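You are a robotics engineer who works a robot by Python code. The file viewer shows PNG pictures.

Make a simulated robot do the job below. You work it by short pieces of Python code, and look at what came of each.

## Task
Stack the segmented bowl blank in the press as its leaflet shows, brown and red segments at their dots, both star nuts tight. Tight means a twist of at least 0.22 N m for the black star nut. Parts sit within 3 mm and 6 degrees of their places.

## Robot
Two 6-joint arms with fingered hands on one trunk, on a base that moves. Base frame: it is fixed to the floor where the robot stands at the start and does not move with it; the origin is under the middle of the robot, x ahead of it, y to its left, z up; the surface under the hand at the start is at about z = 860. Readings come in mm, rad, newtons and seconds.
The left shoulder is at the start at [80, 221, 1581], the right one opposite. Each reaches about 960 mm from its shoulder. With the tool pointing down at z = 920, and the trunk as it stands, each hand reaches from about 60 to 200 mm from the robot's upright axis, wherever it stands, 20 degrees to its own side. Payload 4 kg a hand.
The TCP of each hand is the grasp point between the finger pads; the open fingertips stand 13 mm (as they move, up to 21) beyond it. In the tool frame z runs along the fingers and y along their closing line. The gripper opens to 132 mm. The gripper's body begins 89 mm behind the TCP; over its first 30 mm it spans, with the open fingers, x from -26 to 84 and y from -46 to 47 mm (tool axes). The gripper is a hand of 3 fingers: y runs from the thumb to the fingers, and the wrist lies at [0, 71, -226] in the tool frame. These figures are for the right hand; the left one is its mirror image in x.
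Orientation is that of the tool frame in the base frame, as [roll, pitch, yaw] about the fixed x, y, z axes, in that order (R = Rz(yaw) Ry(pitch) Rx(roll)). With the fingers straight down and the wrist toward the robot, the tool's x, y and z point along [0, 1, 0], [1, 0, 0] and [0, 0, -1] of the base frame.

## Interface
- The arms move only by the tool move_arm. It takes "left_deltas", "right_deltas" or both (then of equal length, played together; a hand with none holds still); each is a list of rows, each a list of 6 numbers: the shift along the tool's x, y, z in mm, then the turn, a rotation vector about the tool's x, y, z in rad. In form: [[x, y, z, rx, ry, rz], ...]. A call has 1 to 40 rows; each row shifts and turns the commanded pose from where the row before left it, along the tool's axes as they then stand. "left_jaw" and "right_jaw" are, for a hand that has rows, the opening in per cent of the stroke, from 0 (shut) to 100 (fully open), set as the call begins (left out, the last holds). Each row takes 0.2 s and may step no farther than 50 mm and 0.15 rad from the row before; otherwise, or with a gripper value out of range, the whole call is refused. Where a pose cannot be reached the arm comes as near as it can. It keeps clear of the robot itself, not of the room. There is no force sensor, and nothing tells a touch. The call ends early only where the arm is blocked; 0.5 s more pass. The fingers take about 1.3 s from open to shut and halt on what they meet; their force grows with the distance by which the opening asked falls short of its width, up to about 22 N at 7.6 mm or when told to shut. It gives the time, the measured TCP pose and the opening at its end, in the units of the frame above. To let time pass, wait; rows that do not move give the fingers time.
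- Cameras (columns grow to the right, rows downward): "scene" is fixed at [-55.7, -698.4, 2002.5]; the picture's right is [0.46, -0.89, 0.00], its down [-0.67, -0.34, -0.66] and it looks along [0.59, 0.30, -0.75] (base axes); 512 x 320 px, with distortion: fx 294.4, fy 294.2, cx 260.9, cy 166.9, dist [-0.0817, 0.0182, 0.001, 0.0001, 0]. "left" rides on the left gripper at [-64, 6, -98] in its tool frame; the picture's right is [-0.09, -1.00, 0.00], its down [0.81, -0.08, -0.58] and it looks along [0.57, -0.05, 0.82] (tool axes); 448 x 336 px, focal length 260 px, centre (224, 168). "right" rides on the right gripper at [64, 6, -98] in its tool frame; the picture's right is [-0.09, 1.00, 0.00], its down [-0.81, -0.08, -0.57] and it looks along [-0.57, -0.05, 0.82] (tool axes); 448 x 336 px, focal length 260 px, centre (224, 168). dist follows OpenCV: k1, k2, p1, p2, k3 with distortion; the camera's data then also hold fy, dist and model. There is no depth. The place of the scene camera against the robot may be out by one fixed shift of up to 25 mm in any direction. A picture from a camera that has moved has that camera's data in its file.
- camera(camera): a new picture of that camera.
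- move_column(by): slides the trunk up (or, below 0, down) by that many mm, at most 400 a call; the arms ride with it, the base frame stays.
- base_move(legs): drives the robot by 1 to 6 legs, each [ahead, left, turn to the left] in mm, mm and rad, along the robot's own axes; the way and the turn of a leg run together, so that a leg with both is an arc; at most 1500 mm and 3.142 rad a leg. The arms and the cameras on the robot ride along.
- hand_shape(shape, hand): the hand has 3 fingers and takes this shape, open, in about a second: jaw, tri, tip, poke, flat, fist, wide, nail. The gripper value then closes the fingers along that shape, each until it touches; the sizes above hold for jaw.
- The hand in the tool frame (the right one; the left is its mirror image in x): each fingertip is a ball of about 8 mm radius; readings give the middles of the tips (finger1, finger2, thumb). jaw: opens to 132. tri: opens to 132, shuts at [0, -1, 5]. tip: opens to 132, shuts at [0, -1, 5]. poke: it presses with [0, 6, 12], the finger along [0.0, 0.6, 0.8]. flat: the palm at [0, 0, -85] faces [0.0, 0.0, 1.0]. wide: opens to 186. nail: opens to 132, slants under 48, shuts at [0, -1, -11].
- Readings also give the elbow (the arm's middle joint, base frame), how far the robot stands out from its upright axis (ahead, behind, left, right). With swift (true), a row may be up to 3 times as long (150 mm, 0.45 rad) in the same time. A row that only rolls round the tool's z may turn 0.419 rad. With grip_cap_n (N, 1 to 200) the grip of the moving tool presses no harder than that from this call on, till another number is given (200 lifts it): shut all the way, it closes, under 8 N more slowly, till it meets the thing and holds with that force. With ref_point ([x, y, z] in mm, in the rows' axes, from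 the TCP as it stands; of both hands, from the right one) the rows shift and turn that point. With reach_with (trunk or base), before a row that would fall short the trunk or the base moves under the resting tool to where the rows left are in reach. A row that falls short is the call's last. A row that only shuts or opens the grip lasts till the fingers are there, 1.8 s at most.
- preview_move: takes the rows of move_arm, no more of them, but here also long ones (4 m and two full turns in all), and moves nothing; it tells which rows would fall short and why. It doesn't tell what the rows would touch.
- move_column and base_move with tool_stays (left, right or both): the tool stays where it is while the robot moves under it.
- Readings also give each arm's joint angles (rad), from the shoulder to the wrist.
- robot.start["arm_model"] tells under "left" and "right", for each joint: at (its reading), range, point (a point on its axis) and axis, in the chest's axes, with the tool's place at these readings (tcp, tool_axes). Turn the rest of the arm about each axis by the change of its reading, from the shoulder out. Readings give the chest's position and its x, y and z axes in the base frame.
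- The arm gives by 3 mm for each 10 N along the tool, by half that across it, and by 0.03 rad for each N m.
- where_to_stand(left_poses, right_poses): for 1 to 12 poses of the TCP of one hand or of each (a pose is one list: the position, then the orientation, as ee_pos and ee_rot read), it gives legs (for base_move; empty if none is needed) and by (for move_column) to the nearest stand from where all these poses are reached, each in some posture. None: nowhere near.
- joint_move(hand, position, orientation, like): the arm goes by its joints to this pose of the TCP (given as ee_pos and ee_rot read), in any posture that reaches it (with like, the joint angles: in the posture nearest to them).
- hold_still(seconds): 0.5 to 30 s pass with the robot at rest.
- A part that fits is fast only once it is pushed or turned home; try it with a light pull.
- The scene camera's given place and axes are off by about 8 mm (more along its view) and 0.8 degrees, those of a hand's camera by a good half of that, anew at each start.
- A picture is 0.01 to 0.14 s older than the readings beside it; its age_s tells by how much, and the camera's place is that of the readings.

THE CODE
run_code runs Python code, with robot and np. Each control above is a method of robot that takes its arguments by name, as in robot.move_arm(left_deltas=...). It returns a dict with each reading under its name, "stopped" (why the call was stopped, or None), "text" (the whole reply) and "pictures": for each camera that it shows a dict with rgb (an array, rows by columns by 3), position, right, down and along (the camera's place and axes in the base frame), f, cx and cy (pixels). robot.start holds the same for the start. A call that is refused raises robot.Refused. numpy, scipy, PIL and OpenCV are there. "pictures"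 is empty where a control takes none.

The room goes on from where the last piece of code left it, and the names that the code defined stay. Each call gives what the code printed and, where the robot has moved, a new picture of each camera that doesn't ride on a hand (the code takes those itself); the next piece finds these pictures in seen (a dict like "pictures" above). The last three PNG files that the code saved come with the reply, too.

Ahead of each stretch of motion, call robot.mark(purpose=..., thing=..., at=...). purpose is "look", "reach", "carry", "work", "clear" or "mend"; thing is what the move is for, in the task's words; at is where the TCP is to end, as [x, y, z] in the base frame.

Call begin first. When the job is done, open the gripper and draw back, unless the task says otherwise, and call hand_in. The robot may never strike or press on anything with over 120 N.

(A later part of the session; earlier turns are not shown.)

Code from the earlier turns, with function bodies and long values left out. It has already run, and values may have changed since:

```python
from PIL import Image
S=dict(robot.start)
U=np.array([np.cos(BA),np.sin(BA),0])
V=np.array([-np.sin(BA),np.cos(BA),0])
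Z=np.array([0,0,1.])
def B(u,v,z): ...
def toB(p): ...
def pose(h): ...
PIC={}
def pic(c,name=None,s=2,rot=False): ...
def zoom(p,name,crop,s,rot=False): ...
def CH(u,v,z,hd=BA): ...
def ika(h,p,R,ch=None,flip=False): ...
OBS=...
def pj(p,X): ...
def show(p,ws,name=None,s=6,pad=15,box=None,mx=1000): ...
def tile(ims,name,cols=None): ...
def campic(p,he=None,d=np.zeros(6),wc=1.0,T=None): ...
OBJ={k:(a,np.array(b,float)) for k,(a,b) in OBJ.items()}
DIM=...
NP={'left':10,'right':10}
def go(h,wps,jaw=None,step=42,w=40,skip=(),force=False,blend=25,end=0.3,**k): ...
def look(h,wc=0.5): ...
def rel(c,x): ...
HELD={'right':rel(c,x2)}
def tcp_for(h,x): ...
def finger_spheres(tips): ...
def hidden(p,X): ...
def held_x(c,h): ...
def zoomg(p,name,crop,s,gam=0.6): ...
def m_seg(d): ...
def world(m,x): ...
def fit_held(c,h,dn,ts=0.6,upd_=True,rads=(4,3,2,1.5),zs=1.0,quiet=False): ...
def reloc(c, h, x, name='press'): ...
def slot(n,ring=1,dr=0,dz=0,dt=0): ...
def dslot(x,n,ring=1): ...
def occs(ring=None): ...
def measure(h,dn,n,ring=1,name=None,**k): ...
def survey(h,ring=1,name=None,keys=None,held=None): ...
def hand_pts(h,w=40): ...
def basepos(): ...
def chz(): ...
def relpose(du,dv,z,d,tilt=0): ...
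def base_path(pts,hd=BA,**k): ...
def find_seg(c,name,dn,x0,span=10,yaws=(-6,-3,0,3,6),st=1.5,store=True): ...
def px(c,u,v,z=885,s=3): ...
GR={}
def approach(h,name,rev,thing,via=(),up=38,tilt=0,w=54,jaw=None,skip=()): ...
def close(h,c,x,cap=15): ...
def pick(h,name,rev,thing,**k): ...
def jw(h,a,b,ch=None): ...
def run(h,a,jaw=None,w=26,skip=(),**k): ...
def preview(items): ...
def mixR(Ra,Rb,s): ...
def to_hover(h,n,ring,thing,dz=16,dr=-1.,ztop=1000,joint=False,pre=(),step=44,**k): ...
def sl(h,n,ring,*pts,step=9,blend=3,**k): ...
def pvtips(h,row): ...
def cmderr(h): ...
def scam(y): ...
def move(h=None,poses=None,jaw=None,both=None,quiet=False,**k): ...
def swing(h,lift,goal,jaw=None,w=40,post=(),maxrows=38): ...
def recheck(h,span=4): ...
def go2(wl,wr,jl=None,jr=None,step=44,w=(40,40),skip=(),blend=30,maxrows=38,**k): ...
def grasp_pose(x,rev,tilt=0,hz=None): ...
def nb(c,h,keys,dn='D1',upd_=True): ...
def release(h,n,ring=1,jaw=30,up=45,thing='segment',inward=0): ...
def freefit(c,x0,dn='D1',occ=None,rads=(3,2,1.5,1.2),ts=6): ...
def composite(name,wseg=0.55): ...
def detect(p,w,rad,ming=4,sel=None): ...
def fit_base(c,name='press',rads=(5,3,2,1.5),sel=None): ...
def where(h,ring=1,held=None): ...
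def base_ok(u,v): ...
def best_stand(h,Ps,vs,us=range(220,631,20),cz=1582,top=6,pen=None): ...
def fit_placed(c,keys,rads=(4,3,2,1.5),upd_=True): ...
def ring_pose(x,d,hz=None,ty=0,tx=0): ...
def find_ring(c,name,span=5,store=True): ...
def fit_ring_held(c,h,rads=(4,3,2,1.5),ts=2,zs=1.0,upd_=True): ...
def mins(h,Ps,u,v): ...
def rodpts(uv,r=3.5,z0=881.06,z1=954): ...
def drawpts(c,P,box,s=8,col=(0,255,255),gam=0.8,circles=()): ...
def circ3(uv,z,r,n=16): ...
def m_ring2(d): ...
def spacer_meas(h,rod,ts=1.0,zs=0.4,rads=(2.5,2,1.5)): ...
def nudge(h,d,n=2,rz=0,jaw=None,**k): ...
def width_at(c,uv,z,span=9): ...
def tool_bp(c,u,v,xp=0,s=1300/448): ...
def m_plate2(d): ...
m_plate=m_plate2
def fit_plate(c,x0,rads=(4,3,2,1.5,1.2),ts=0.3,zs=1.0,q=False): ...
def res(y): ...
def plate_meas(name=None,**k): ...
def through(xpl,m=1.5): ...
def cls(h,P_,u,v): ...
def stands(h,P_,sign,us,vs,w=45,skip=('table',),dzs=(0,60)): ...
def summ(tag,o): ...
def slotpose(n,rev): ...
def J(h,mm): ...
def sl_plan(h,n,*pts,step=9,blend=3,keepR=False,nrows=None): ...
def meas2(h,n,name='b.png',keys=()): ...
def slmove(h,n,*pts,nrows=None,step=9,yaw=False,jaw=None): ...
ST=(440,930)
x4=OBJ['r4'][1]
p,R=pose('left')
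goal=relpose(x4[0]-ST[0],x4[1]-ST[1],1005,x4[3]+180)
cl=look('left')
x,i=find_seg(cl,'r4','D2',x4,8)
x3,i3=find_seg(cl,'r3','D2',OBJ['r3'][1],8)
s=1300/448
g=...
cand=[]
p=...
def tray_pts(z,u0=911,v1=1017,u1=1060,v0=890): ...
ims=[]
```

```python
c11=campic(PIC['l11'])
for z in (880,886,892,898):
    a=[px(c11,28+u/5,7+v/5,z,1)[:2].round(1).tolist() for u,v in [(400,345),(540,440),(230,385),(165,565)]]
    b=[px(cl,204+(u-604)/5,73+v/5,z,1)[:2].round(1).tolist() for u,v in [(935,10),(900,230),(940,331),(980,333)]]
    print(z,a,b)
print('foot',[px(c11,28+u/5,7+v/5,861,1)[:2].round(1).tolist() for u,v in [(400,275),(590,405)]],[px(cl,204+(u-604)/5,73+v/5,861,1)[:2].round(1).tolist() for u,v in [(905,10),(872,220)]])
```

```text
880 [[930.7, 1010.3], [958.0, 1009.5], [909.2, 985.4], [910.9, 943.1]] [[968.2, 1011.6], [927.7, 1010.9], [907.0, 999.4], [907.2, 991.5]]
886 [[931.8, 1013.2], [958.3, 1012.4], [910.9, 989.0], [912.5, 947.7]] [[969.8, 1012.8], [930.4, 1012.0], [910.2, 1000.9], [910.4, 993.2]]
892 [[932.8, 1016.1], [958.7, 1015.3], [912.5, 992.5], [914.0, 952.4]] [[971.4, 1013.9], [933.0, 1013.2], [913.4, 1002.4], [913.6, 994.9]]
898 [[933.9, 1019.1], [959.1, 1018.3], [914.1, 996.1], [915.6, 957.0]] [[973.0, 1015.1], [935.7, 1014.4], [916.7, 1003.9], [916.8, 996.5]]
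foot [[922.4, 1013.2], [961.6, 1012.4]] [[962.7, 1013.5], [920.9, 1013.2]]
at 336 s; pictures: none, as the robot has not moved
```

```python
OBS['tray']=[910,1062,885,1014,887]
g=grasp_pose(OBJ['r4'][1],True,(0,0,0,1.5)); GR['left']=('r4',True,(0,0,0,1.5))
go('left',[(g[0]+45*Z,g[1]),(g[0]+15*Z,g[1])],step=26,w=38,blend=16,end=0.25)
ok,good,c,x=recheck('left')
if good:
    g=grasp_pose(x,True,(0,0,0,1.5)); p,R=pose('left'); go('left',[(g[0],R)],step=8,w=38,force=True)
    ok,good,c,x=recheck('left')
    if ok: c=close('left',c,x); show(c,world(m_seg(DIM['D2']),held_x(c,'left')),'a.png',box=(0,0,448,336),mx=900)
```

```text
left rows 7 dq 0.06 margin 0.38 clear 10 ('tray', 22, 6) q [-0.02, 0.18, 1.22, 0.71, -1.41, 1.48]
left t 337.6 atB [ 958.81 1060.87  898.2 ] err [0.03 0.04 0.85] 0.004 w 37.9
r4 [ 958.86 1058.49  859.54  -88.65] 76 63 0.18 sd [0.14 0.09 0.3  0.24]
to go [ 0.72 -0.68 15.02] yaw 1.2 good True
left rows 4 dq 0.02 margin 0.61 clear 3 ('tray', 24, 3) q [-0.02, 0.19, 1.15, 0.72, -1.37, 1.45]
left t 338.8 atB [ 958.54 1061.63  881.2 ] err [-0.27  1.15 -1.15] 0.002 w 37.9
r4 [ 958.16 1059.06  858.15  -88.81] 76 60 0.2 sd [0.13 0.09 0.27 0.21]
to go [-0.29 -0.61 -0.79] yaw 1.0 good True
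grip left t 340.3 w 20.5 [[-12.0, 17.9, 5.5], [12.0, 18.3, 5.3], [0.3, -16.8, 1.9]] [ 956.73 1060.1   883.  ]
held [ 956.83 1060.81  860.53  -89.18   -0.03   -0.1 ] in tool [ 0.36  0.15 22.7 ] change [-0.67  2.8   0.71 -0.33 -0.02 -0.08] 68 57 0.16
at 340 s; pictures: scene, a.png
```

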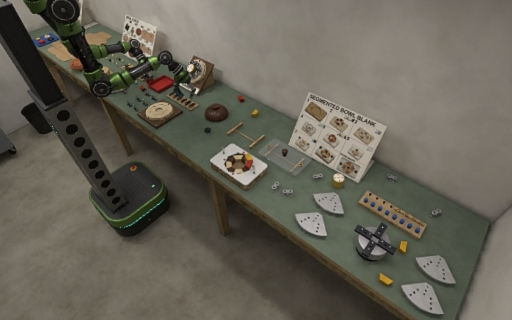

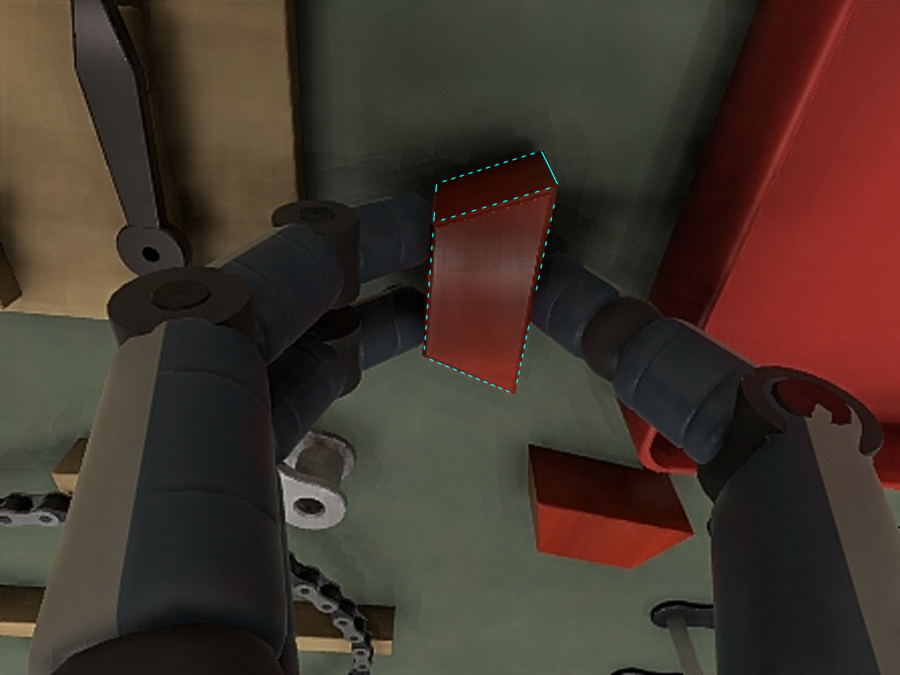

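```python
TL3=(0,0,-2.0,4.3); GR['right']=('r3',True,TL3); g=grasp_pose(OBJ['r3'][1],True,TL3,hz=24.2)
robot.mark(purpose='reach',thing='red segment',at=g[0].tolist())
p,R=pose('left'); pr,Rr=pose('right')
wl=[(p+75*Z+8*V,R),relpose(400,380,1020,100)]
wr=[(B(868,930,1000),mixR(Rr,g[1],0.9)),(g[0]+60*Z,g[1]),(g[0]+17*Z,g[1])]
go2(wl,wr,jr=J('right',36),step=40,w=(24,38),blend=26)
c=look('right'); x,i=find_seg(c,'r3','D2',OBJ['r3'][1],5,(-2,0,2),1); print(rel(c,x)[0],S['right_fingertips'])
show(c,i['w'],'a.png',box=(0,0,448,336),mx=1100)
```

```text
left rows 17 dq 0.09 margin -0.03 clear 13 ('tray', 23, 0) q [0.65, 0.01, 1.78, 0.7, -2.03, 1.36]
right rows 17 dq 0.13 margin 0.54 clear 8 ('tray', 21, 16) q [-0.87, 0.15, 1.26, -0.67, -1.12, -1.88]
hands apart 156 step 40
Traceback (most recent call last):
  File "code152", line 6, in <module>
    go2(wl,wr,jr=J('right',36),step=40,w=(24,38),blend=26)
    ~~~^^^^^^^^^^^^^^^^^^^^^^^^^^^^^^^^^^^^^^^^^^^^^^^^^^^
  File "code68", line 12, in go2
    if not(ok and dm>15 and preview({'left':a,'right':b})): raise RuntimeError('path not ok')
                                                            ^^^^^^^^^^^^^^^^^^^^^^^^^^^^^^^^^
RuntimeError: path not ok
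at 340 s; pictures: none, as the robot has not moved
```

```python
wl=[(p+75*Z+8*V,R),relpose(440,330,1005,100)]
go2(wl,wr,jr=J('right',36),step=40,w=(24,38),blend=26)
c=look('right'); x,i=find_seg(c,'r3','D2',OBJ['r3'][1],5,(-2,0,2),1); print(rel(c,x)[0],S['right_fingertips'])
show(c,i['w'],'a.png',box=(0,0,448,336),mx=1100)
```

```text
left rows 17 dq 0.07 margin 0.11 clear 12 ('tray', 23, 0) q [0.49, 0.02, 1.72, 0.71, -1.89, 1.46]
right rows 17 dq 0.13 margin 0.54 clear 8 ('tray', 21, 16) q [-0.87, 0.15, 1.26, -0.67, -1.12, -1.88]
hands apart 127 step 40
left t 345.0 atB [ 886.91 1256.75 1004.2 ] err [ 1.61  1.54 -0.8 ] 0.009 w 20.2
right t 345.0 atB [ 868.59 1014.14  902.9 ] err [0.38 1.21 2.05] 0.002 w 36.1
r3 [ 872.39 1010.24  859.68  -11.16] 74 70 0.14 sd [0.07 0.13 0.27 0.21]
[ 2.71 -4.58 43.21] [[11.6, 26.0, 5.4], [-12.2, 25.7, 4.9], [-0.4, -27.5, 4.0]]
at 345 s; pictures: scene, a.png
```

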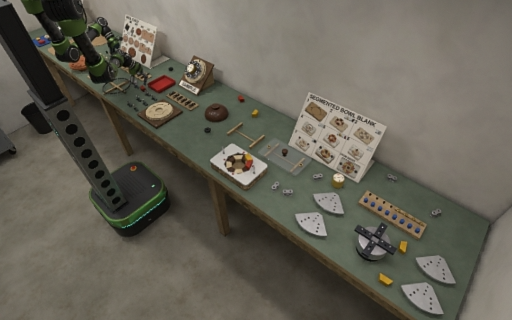

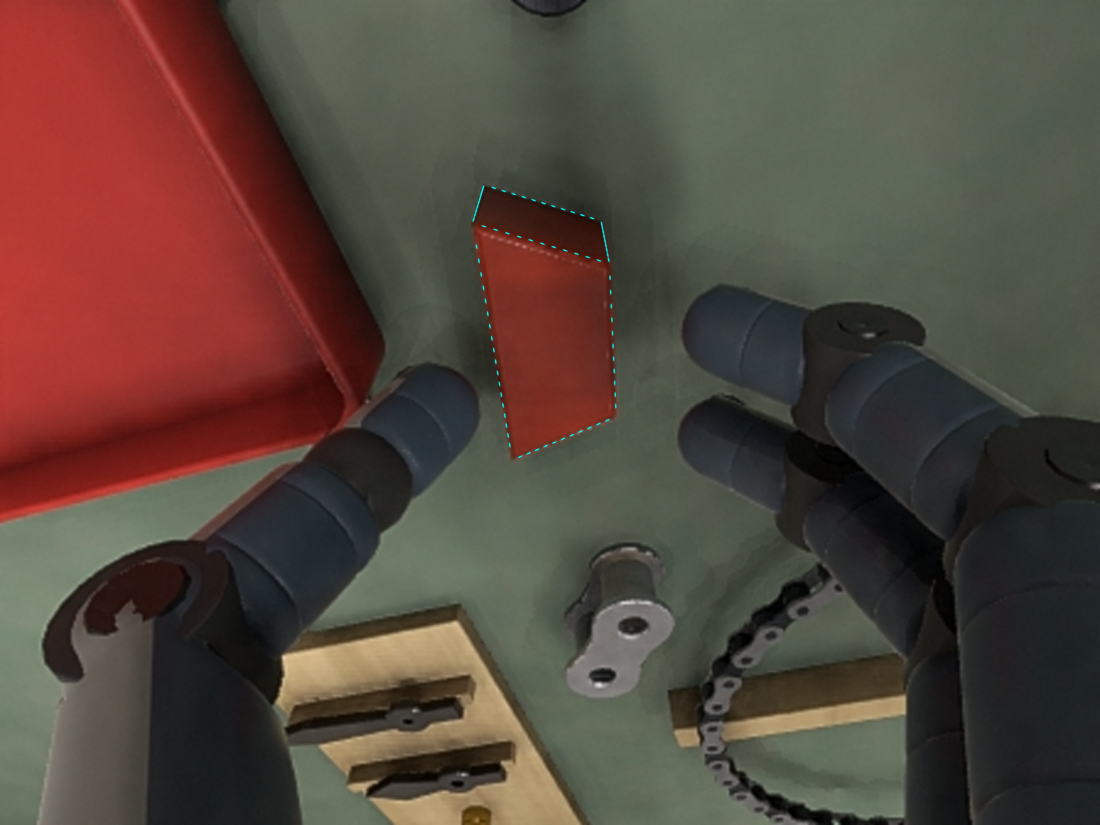

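```python
p,R=pose('right'); t=rel(c,x)[0]; d=R@(t-np.array([2.2,-5.3,24.2]))
d_lat=d-d[2]*Z
move('right',[(p+d_lat+d[2]*Z*s,R) for s in (0.2,0.55,0.85,1)])
c=look('right'); x,i=find_seg(c,'r3','D2',x,4,(-2,0,2),1); t=rel(c,x)[0]; print(t)
if abs(t[0]-2.2)<1.6 and abs(t[2]-24.2)<2 and i['inl']>40:
    c=close('right',c,x)
show(c,world(m_seg(DIM['D2']),held_x(c,'right')),'a.png',box=(0,0,448,336),mx=1000)
```

```text
right t 346.2 atB [ 867.28 1012.21  882.2 ] err [-0.35 -1.2  -1.69] 0.003 w 36.0
r3 [ 872.3  1010.16  859.46  -11.3 ] 76 68 0.14 sd [0.06 0.12 0.2  0.17]
[ 2.05 -4.74 22.8 ]
grip right t 347.6 w 19.8 [[12.2, 19.1, 4.8], [-12.1, 18.3, 4.6], [-0.1, -17.1, 2.8]] [ 868.68 1012.82  881.8 ]
held [ 872.57 1008.7   858.66   -8.82   -0.06    0.18] in tool [ 3.95 -5.11 22.75] change [-0.01 -1.93  0.04  2.47 -0.03  0.01] 21 15 0.2
at 348 s; pictures: scene, a.png
```

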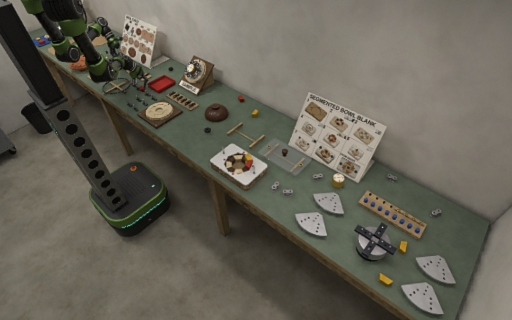

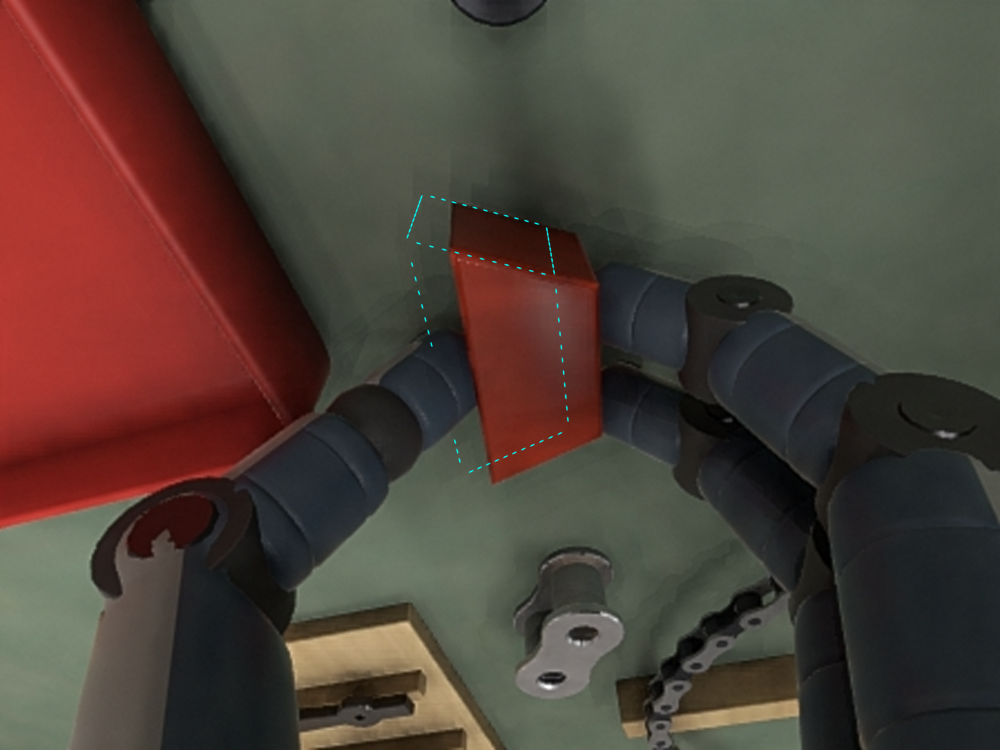

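```python
xx=x.copy(); xx[:2]+=5.3*np.array([np.cos(np.radians(x[3]+180)),np.sin(np.radians(x[3]+180))]); HELD['right']=rel(c,xx)
xr,ir=fit_held(c,'right','D2',rads=(6,4,3,2,1.5),ts=0.4,zs=0.6); show(c,ir['w'],'a.png',s=6)
for u in (380,400,415):
  for v in (30,50,70,90,110,150):
    ch=CH(u,v,1582); ml=[ika('left',*tcp_for('left',slot(202.5,2,dz=z)),ch)[1] for z in (0,35,70)]; mr=[ika('right',*tcp_for('right',slot(22.5,2,dz=z)),ch)[1] for z in (0,35,70)]
    print(u,v,np.round(ml,2),np.round(mr,2))
```

```text
held [ 866.82 1011.97  859.6    -9.3     0.14   -0.4 ] in tool [ 1.87  1.17 21.82] change [-0.29  0.78  0.14  2.    0.14 -0.4 ] 75 55 0.32
380 30 [ 0.13  0.04 -0.04] [0.21 0.18 0.16]
380 50 [ 0.16  0.07 -0.01] [0.15 0.12 0.1 ]
380 70 [0.19 0.1  0.02] [0.08 0.06 0.05]
380 90 [0.21 0.13 0.05] [ 0.01 -0.   -0.01]
380 110 [0.24 0.16 0.08] [-0.06 -0.07 -0.08]
380 150 [0.31 0.22 0.14] [-0.05 -0.06 -0.07]
400 30 [ 0.14  0.06 -0.02] [0.25 0.22 0.19]
400 50 [0.17 0.09 0.  ] [0.19 0.16 0.14]
400 70 [0.2  0.11 0.03] [0.12 0.1  0.08]
400 90 [0.22 0.14 0.06] [0.05 0.03 0.02]
400 110 [0.25 0.17 0.09] [-0.03 -0.04 -0.05]
400 150 [0.31 0.23 0.15] [-0.08 -0.09 -0.09]
415 30 [ 0.15  0.07 -0.01] [0.28 0.25 0.22]
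415 50 [0.18 0.1  0.02] [0.22 0.19 0.17]
415 70 [0.21 0.12 0.04] [0.16 0.13 0.11]
415 90 [0.23 0.15 0.07] [0.08 0.06 0.05]
415 110 [0.26 0.18 0.1 ] [ 0.   -0.01 -0.02]
415 150 [0.32 0.23 0.15] [-0.1  -0.11 -0.11]
at 348 s; pictures: a.png
```

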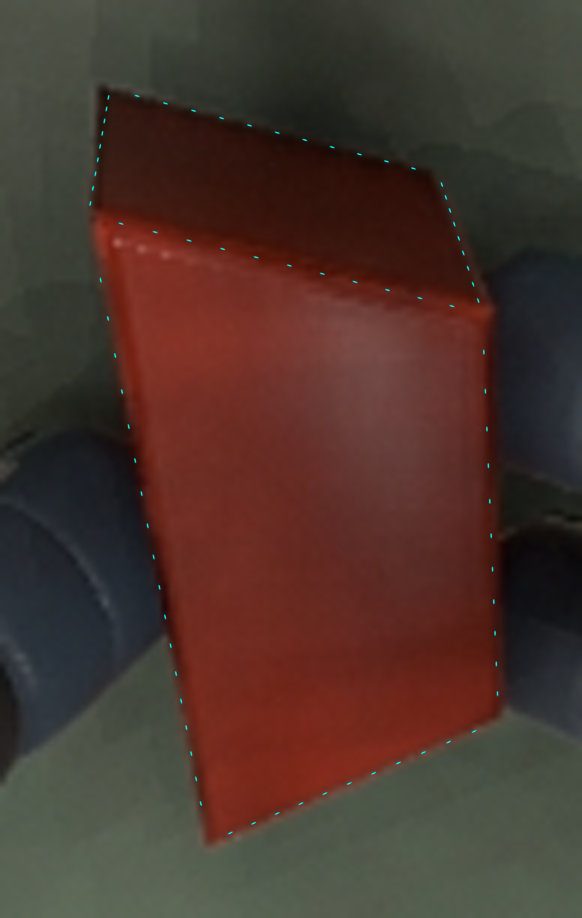

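```python
ST=(405,62); b=basepos(); sh=B(b[0]-ST[0],b[1]-ST[1],0)-B(0,0,0)
hv=tcp_for('right',slot(22.5,2,dr=-5.8,dt=4.2,dz=76)); p,R=pose('right')
robot.mark(purpose='carry',thing='red segment',at=tcp_for('right',slot(22.5,2))[0].tolist())
go('right',[(p+45*Z-3*U,R),(hv[0]+sh,hv[1])],step=38,w=22,blend=20,skip=('tray',))
base_path([(410,620),ST])
c=look('right'); c['occ_fixed']=occs(); xr,ir=fit_held(c,'right','D2',rads=(5,4,3,2,1.5),ts=3,zs=1)
c['occ']=occs()+[(xr,DIM['D2'])]; xp,ip=fit_base(c,'plate2'); c=reloc(c,'right',xp,'plate2'); print(dslot(held_x(c,'right'),22.5,2))
show(dict(c,occ=[]),world(m_seg(DIM['D2']),held_x(c,'right')),'a.png',box=(0,0,448,336),mx=1200)
```

```text
right rows 8 dq 0.19 margin 0.11 clear 24 ('table', 0, 0) q [-0.59, -0.15, 1.89, -0.16, -1.06, -2.89]
right t 349.8 atB [855.04 904.3  996.2 ] err [-0.1  -3.19 -1.74] 0.004 w 19.8
t 354.6 base [402.35  67.38] -0.218 L [ 839.81  398.72 1005.9 ] R [812.47  47.99 997.2 ]
held [813.41  45.78 974.69  22.85  -1.13  -1.23] in tool [ 2.34  0.06 21.97] change [ 1.2  -0.04 -0.15 -0.49 -1.19 -1.11] 67 55 0.19
plate2 off [ 1.04 -1.25  0.34 -0.03 -0.    0.01] 172 153 0.14 own 152 sd [0.06 0.07 0.12]
[-5.63  9.6  74.22  0.36 -1.14 -1.24]
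at 355 s; pictures: scene, a.png
```

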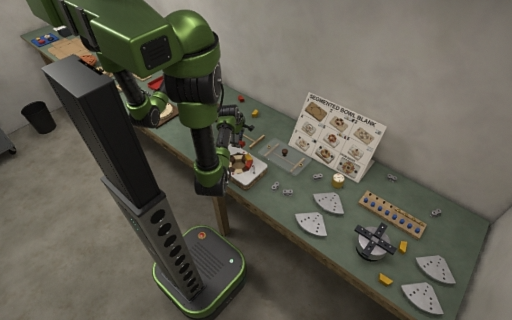

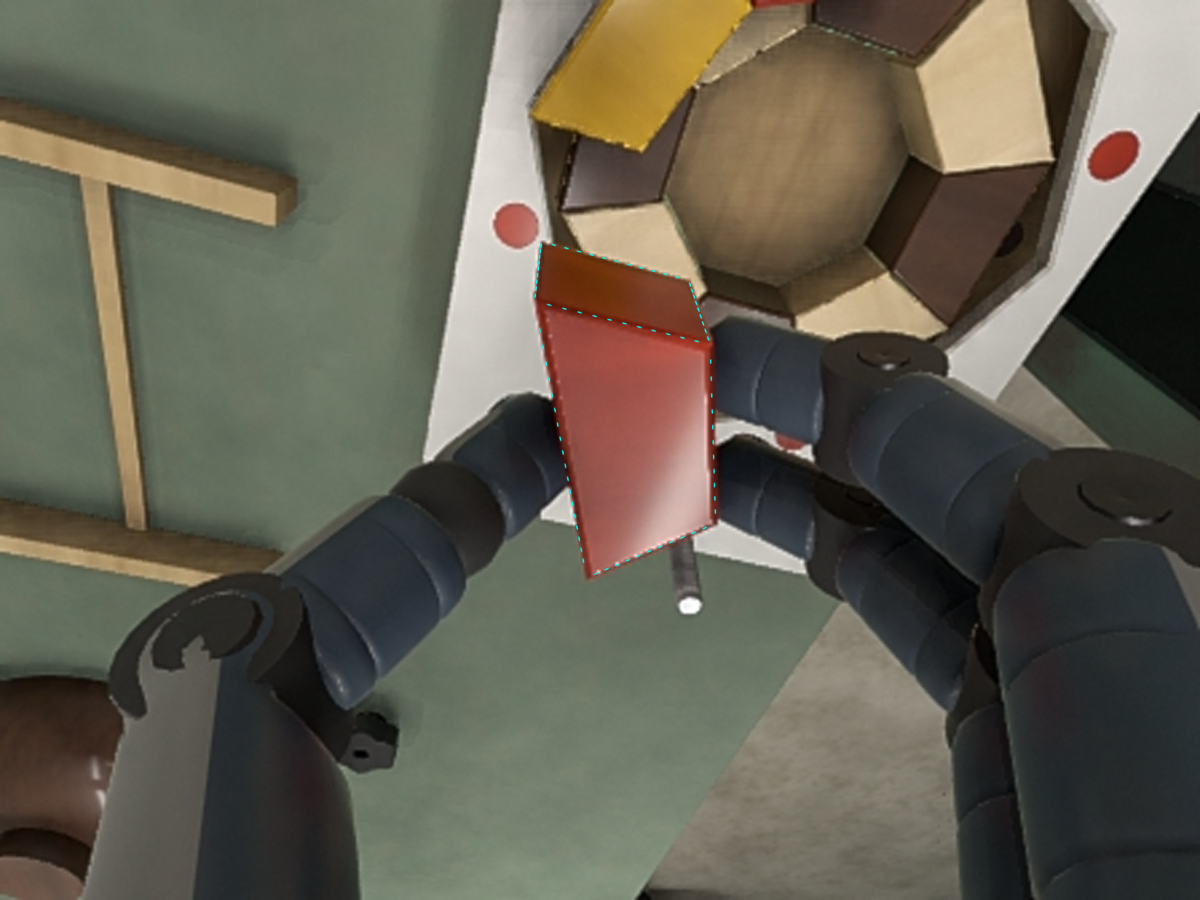

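```python
t=tcp_for('right',slot(22.5,2,dr=-5.8,dt=4.3,dz=29)); go('right',[(t[0]+15*Z,t[1]),t],step=14,w=22,blend=8)
c,d=measure('right','D2',22.5,2,'b.png',rads=(3,2,1.5),ts=1,zs=0.4); o=nb(c,'right',[(2,337.5)],'D2')
```

```text
right rows 6 dq 0.03 margin 0.10 clear 31 ('plate2', 0, 5) q [-0.56, -0.15, 1.74, -0.14, -0.94, -2.9]
right t 356.5 atB [816.71  45.04 952.6 ] err [2.57 0.88 1.47] 0.007 w 19.8
held [817.21  42.78 931.43  22.24   0.2    1.2 ] in tool [ 2.86  0.04 20.87] change [ 0.24 -0.48  1.09 -0.28  0.5   1.22] 69 61 0.21
plate2 off [ 1.76 -0.62 -0.24 -0.03  0.   -0.02] 129 112 0.16 own 93 sd [0.06 0.1  0.11]
>> dr dt dz dyaw tilt [-4.15  5.06 31.52 -0.24  0.21  1.21]
  placed (2, 337.5) [ 0.29 -0.36  0.14 -0.97  0.02 -0.17] 50 30 0.35 sd [0.11 0.16 0.33]
at 356 s; pictures: scene, b.png
```

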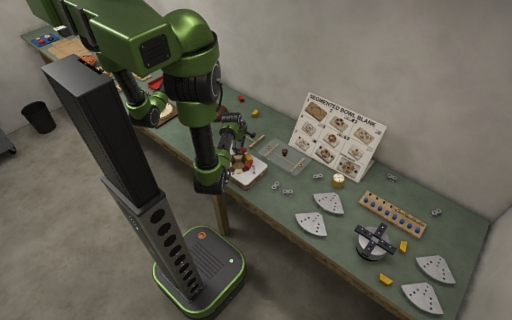

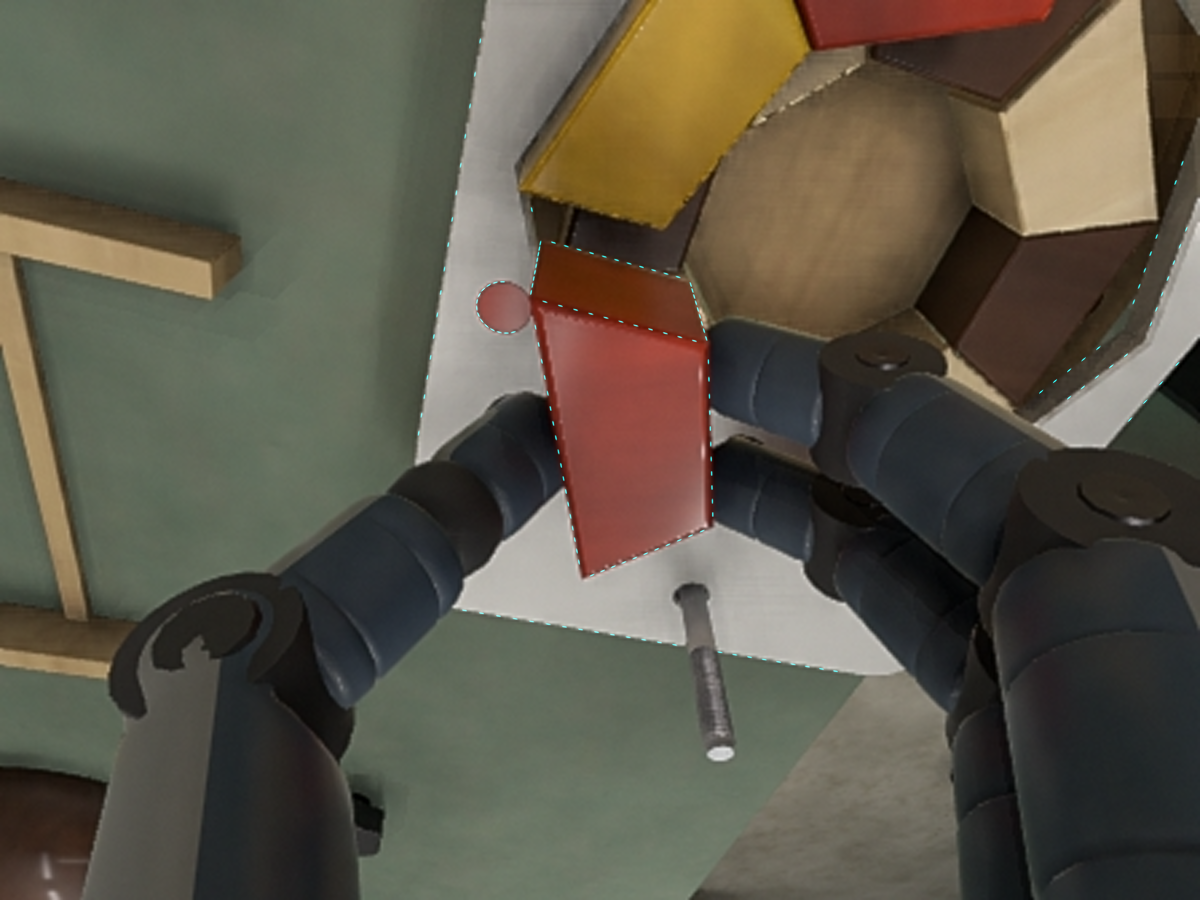

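```python
xh=held_x(c,'right'); xh[5]*=0.5; R_=rel(c,xh)[1]; HELD['right']=(np.array([2.3,0.05,22.0]),R_)
slmove('right',22.5,(-5.6,22,3.9),(-5.6,9,3.9)); c,d=meas2('right',22.5,keys=[337.5])
```

```text
right t 357.8 atB [813.53  41.36 929.7 ] err [-0.9  -2.56 -1.45] 0.002 w 19.8
held [813.51  41.41 908.31  20.43   0.13   0.62] in tool [ 1.33 -0.01 22.02] change [-0.29  0.93 -0.01 -1.76  0.01 -0.  ] 35 24 0.31
plate2 off [ 0.53 -0.61 -0.42  0.01 -0.03 -0.01] 129 114 0.19 own 90 sd [0.05 0.11 0.15]
>> dr dt dz dyaw tilt [-6.97  4.69  8.6  -2.09  0.17  0.62]
  placed (2, 337.5) [ 0.41 -0.58 -0.17 -0.45 -0.   -0.09] 49 28 0.33 sd [0.09 0.14 0.3 ]
at 358 s; pictures: scene, b.png
```

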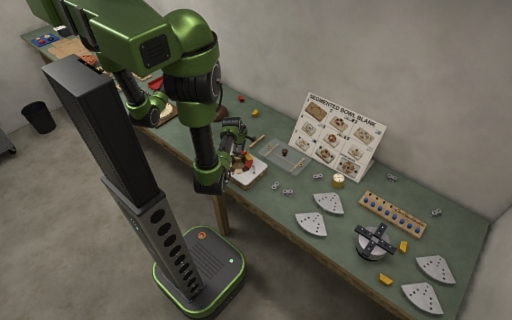

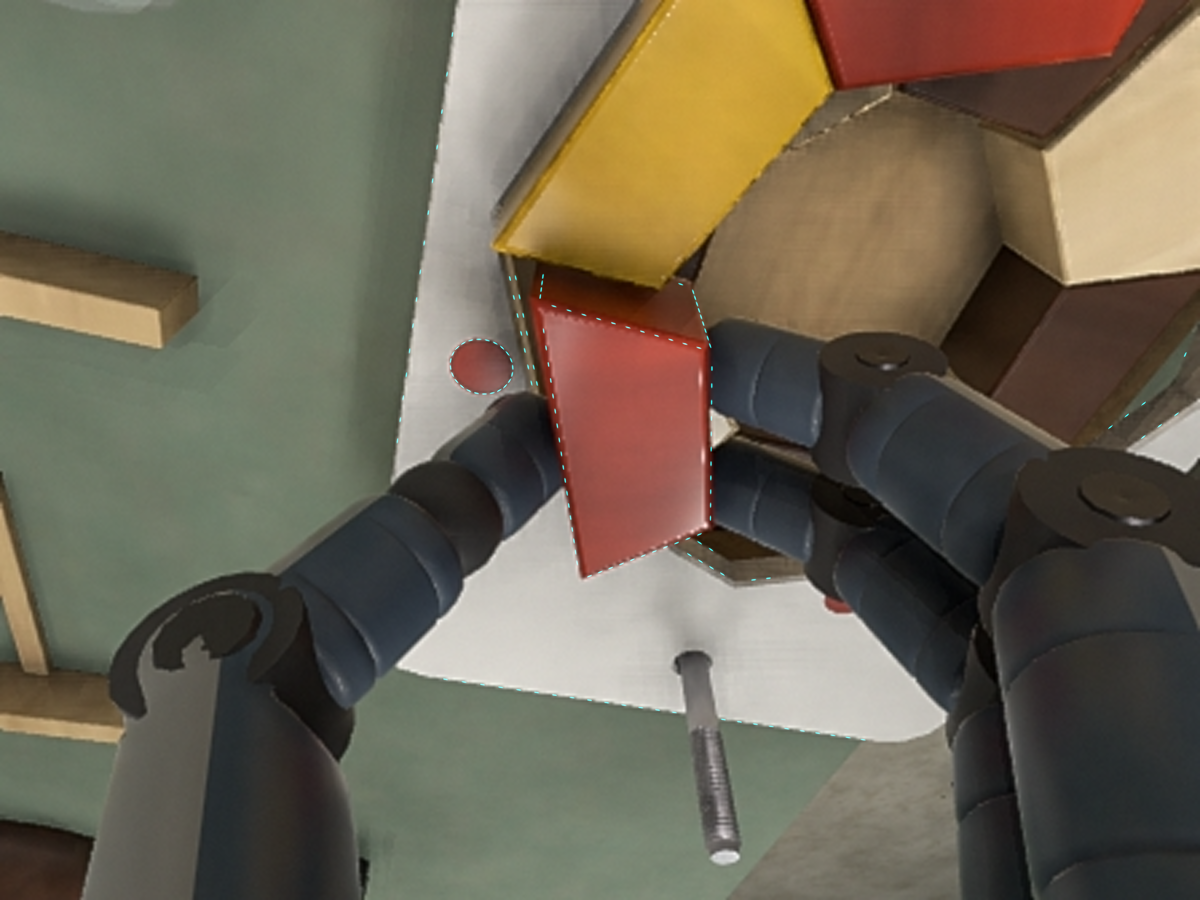

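```python
cprev=campic(PIC['r%d'%(NP['right']-1)],wc=0.5); cprev['occ_fixed']=occs()
HELD['right']=(np.array([2.6,0.05,21.4]),R_)
xr,ir=fit_held(cprev,'right','D2',rads=(3,2,1.5),ts=1,zs=0.15)
def meas2(h,n,name='b.png',keys=()):
    c=look(h); c['occ_fixed']=occs(); xh=held_x(c,h); c2=dict(c,occ=occs())
    i,q,nn,g=detect(c2,world(m_seg(DIM['D2']),xh),2.5); r=((pj(c2,world(m_seg(DIM['D2']),xh)[0][i])-q)*nn).sum(1); print('in-hand check: %d edges, median %.2f px'%(len(r),np.median(abs(r))))
    c['occ']=occs()+[(xh,DIM['D2'])]; PIC[c['name']]['occ']=c['occ']; xp,ip=fit_base(c,'plate2'); c=reloc(c,h,xp,'plate2')
    d=dslot(held_x(c,h),n,2); print('>> dr dt dz dyaw tilt',d)
    if keys: nb(c,h,[(2,k) for k in keys],'D2')
    if name:
        im1=show(dict(c,occ=occs()),world(m_seg(DIM['D2']),held_x(c,h)),box=(0,0,448,336),mx=1200); im2=show(c,world(m_plate(DIM['plate']),OBJ['plate2'][1]),box=(0,0,448,336),mx=1200); Image.fromarray(np.maximum(im1,im2)).save(name)
    return c,d
print(dslot(held_x(c,'right'),22.5,2))
slmove('right',22.5,(-5.2,3.0,2.8),(-1.6,1.6,0.6),step=5); c,d=meas2('right',22.5,keys=[337.5])
```

```text
held [817.05  42.98 931.07  22.31   0.88   1.42] in tool [ 2.63  0.11 21.24] change [-0.04 -0.05  0.16  0.07  0.67  0.83] 67 50 0.3
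[-7.1   3.39  9.37 -0.25  0.84  1.45]
right t 359.0 atB [818.98  43.59 923.2 ] err [-0.33  0.84  0.21] 0.001 w 19.8
in-hand check: 43 edges, median 0.50 px
plate2 off [ 0.56 -0.48  0.3  -0.01  0.02  0.01] 103 86 0.19 own 65 sd [0.06 0.12 0.18]
>> dr dt dz dyaw tilt [-1.5   1.8   1.58 -0.2   0.89  1.42]
  placed (2, 337.5) [ 0.07 -0.5  -0.54 -0.16  0.01  0.04] 57 34 0.37 sd [0.09 0.12 0.27]
at 359 s; pictures: scene, b.png
```

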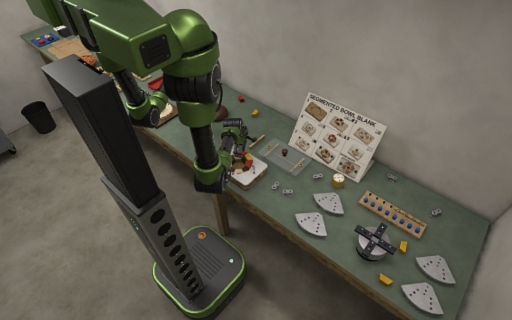

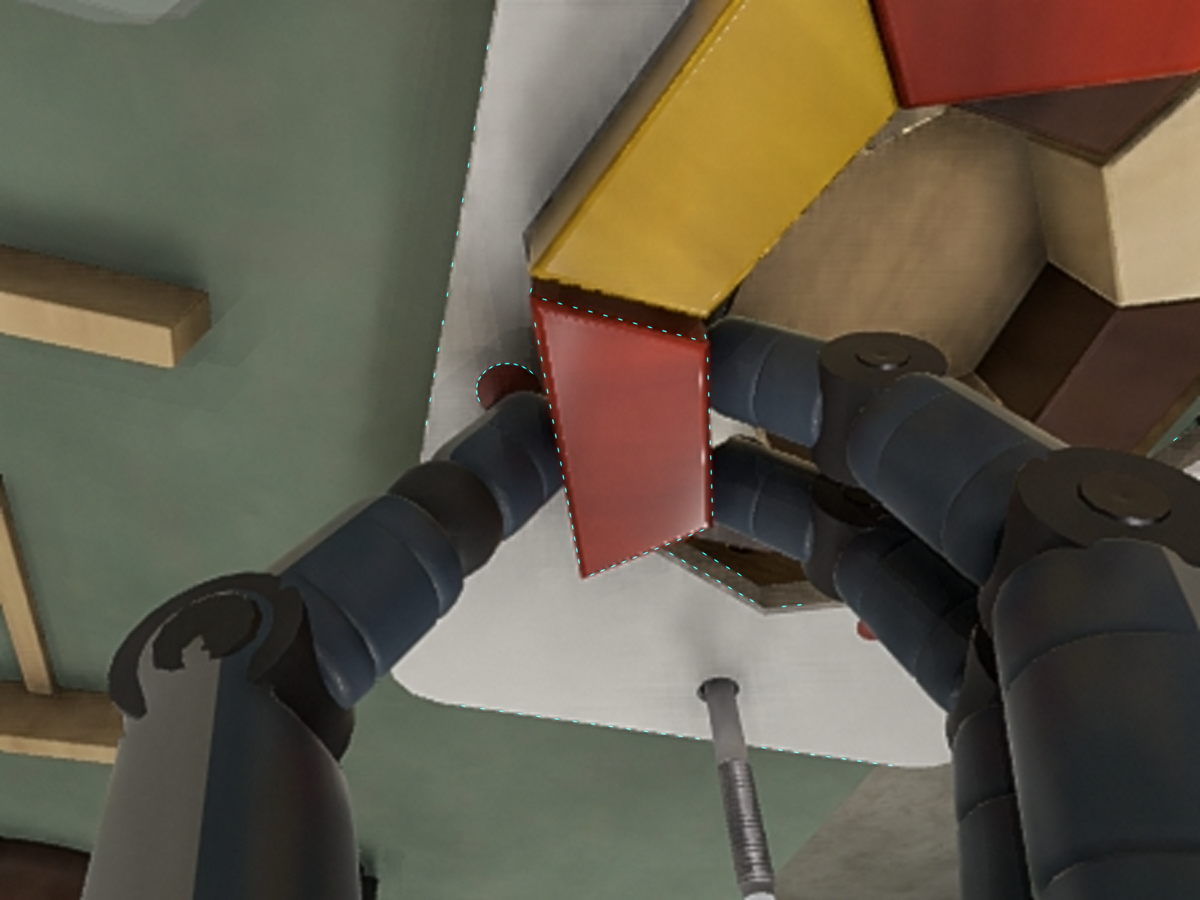

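```python
slmove('right',22.5,(-0.6,1.0,0.1),(-0.3,-0.1,-0.1),nrows=3); c,d=meas2('right',22.5)
if abs(d[1])<0.9 and d[0]>-1.0 and d[2]<1.1:
    release('right',22.5,2,jaw=J('right',38),up=55,thing='red segment'); c=survey('right',2,'a.png')
```

```text
right t 360.1 atB [821.21  40.91 921.1 ] err [ 0.44 -1.67 -0.19] 0.002 w 19.9
in-hand check: 51 edges, median 0.43 px
plate2 off [ 0.44 -0.58  0.54 -0.03  0.03  0.  ] 109 89 0.19 own 64 sd [0.06 0.11 0.18]
>> dr dt dz dyaw tilt [-0.37 -0.44 -0.47 -0.2   0.84  1.41]
right t 362.9 atB [822.36  44.04 975.9 ] err [ 1.54  1.79 -0.02] 0.003 w 38.0
plate2 off [ 0.36  0.34  0.01 -0.01  0.02 -0.  ] 238 199 0.16 own 153 sd [0.06 0.06 0.1 ]
  placed (2, 337.5) [ 0.19 -0.42 -0.   -0.68  0.02 -0.03] 46 31 0.25 sd [0.12 0.17 0.39]
  placed (2, 292.5) [-0.28  0.48  0.02 -0.48 -0.01  0.  ] 14 13 0.14 sd [0.37 0.19 0.53]
  placed (2, 22.5) [-0.33 -1.67  0.23  0.23 -0.01 -0.02] 60 52 0.2 sd [0.16 0.27 0.29]
at 363 s; pictures: scene, b.png, a.png
```

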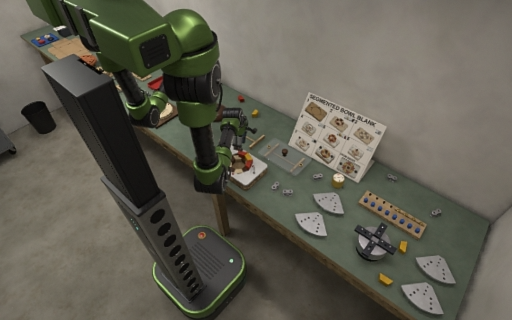

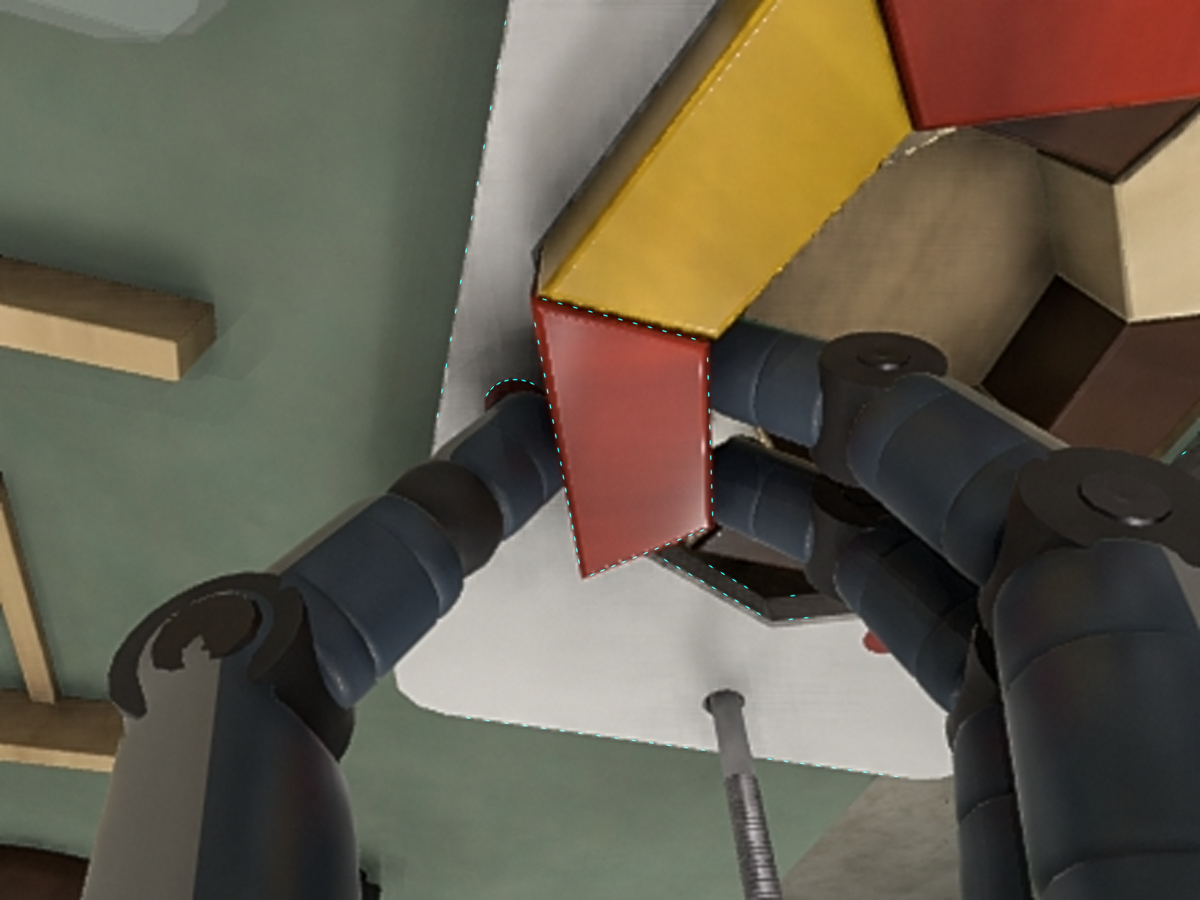

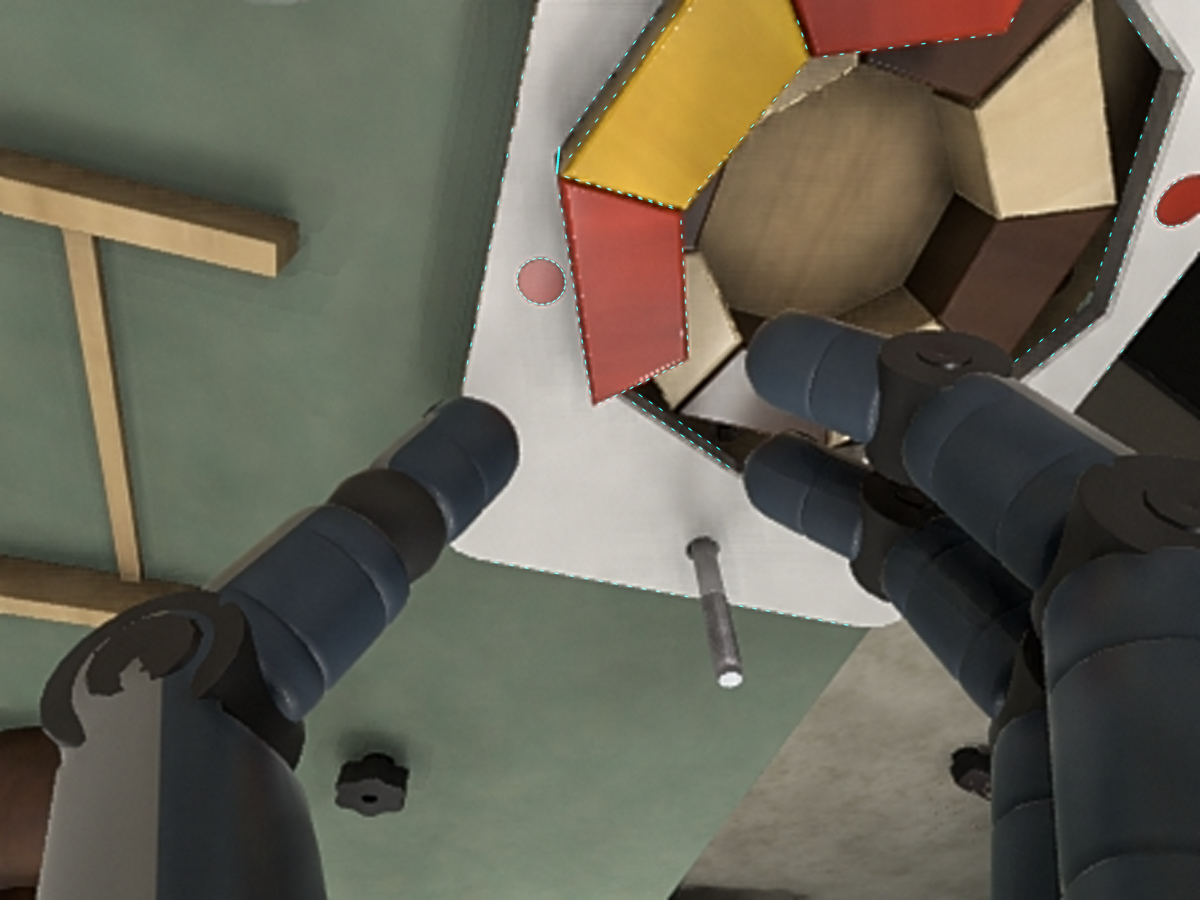

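```python
zoomg(c,'a.png',(320,250,400,336),10,0.7); print(px(c,970,770,0,1200/448),px(c,372,785,880,1200/448))
sc=pic('scene'); zoom(sc,'b.png',(0,0,512,320),2.5)
```

```text
[-723.6  1537.59    0.  ] [861.55 336.95 880.  ]
at 363 s; pictures: a.png, b.png
```

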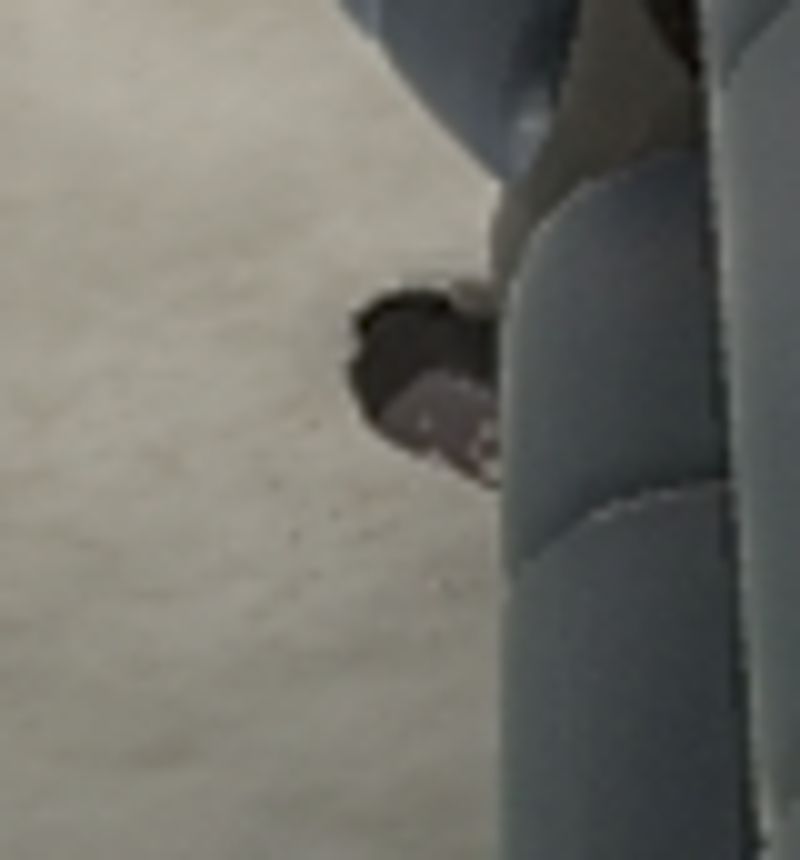

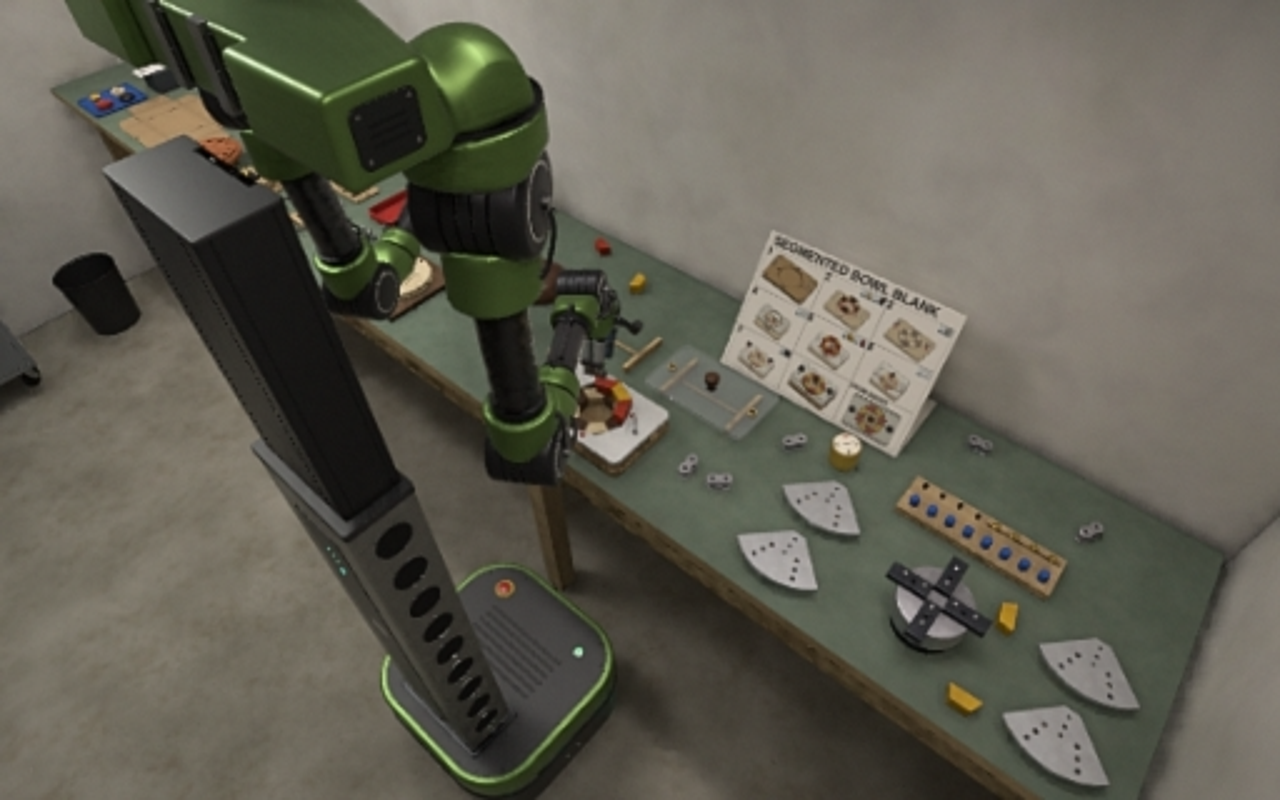

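```python
cl=look('left'); xl,il=fit_held(cl,'left','D2',rads=(4,3,2,1.5),ts=1.5,zs=0.4)
hv=tcp_for('left',slot(202.5,2,dr=-3.5,dz=14)); p,R=pose('left'); pr,Rr=pose('right')
robot.mark(purpose='carry',thing='red segment',at=tcp_for('left',slot(202.5,2))[0].tolist())
wl=[(B(745,130,992),mixR(R,hv[1],0.55)),(np.r_[hv[0][:2],968]+14*V,mixR(R,hv[1],0.97)),(hv[0]+12*Z,hv[1]),hv]
wr=[(pr+22*Z+25*U-20*V,Rr),relpose(560,-270,1020,150)]
go2(wl,wr,jr=J('right',48),step=36,w=(22,46),blend=30)
c,d=measure('left','D2',202.5,2,'b.png',rads=(3,2,1.5),ts=0.5,zs=0.2)
```

```text
held [840.77 403.5  983.24 -78.6    0.37  -0.92] in tool [-0.08 -0.42 22.41] change [ 0.54 -0.48  0.29  0.04  0.57 -0.59] 75 61 0.12
left rows 17 dq 0.11 margin 0.09 clear 16 ('plate2', 0, 16) q [-0.71, 0.07, 1.46, 0.62, -1.85, 1.17]
right rows 17 dq 0.05 margin -0.01 clear 46 ('knob', 21, 8) q [0.03, 0.11, 1.66, -0.34, -1.15, -2.61]
hands apart 94 step 36
Traceback (most recent call last):
  File "code162", line 6, in <module>
    go2(wl,wr,jr=J('right',48),step=36,w=(22,46),blend=30)
    ~~~^^^^^^^^^^^^^^^^^^^^^^^^^^^^^^^^^^^^^^^^^^^^^^^^^^^
  File "code68", line 12, in go2
    if not(ok and dm>15 and preview({'left':a,'right':b})): raise RuntimeError('path not ok')
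                                                            ^^^^^^^^^^^^^^^^^^^^^^^^^^^^^^^^^
RuntimeError: path not ok
at 363 s; pictures: none, as the robot has not moved
```

```python
gR=relpose(560,-270,1020,150)
wr=[(pr+22*Z+25*U-20*V,mixR(Rr,gR[1],0.22)),gR]
go2(wl,wr,jr=J('right',48),step=36,w=(22,46),blend=30)
c,d=measure('left','D2',202.5,2,'b.png',rads=(3,2,1.5),ts=0.5,zs=0.2)
```

```text
left rows 17 dq 0.11 margin 0.09 clear 16 ('plate2', 0, 16) q [-0.71, 0.07, 1.46, 0.62, -1.85, 1.17]
right rows 17 dq 0.05 margin 0.09 clear 46 ('knob', 21, 9) q [0.03, 0.11, 1.66, -0.34, -1.15, -2.61]
hands apart 92 step 36
left t 367.6 atB [722.75  -0.99 934.  ] err [-0.56 -0.64 -2.55] 0.006 w 20.1
right t 367.6 atB [ 961.67 -204.09 1019.1 ] err [-0.88 -2.44 -0.9 ] 0.007 w 47.7
held [ 723.04   -0.29  911.42 -157.26   -0.21    0.28] in tool [-0.26 -0.3  22.43] change [ 0.17 -0.12 -0.02  0.19  0.07  0.07] 70 42 0.33
plate2 off [ 0.11 -0.2  -0.53  0.    0.   -0.02] 109 92 0.17 own 70 sd [0.13 0.09 0.26]
>> dr dt dz dyaw tilt [-3.38 -0.28 11.83  0.23 -0.21  0.27]
at 368 s; pictures: scene, b.png
```

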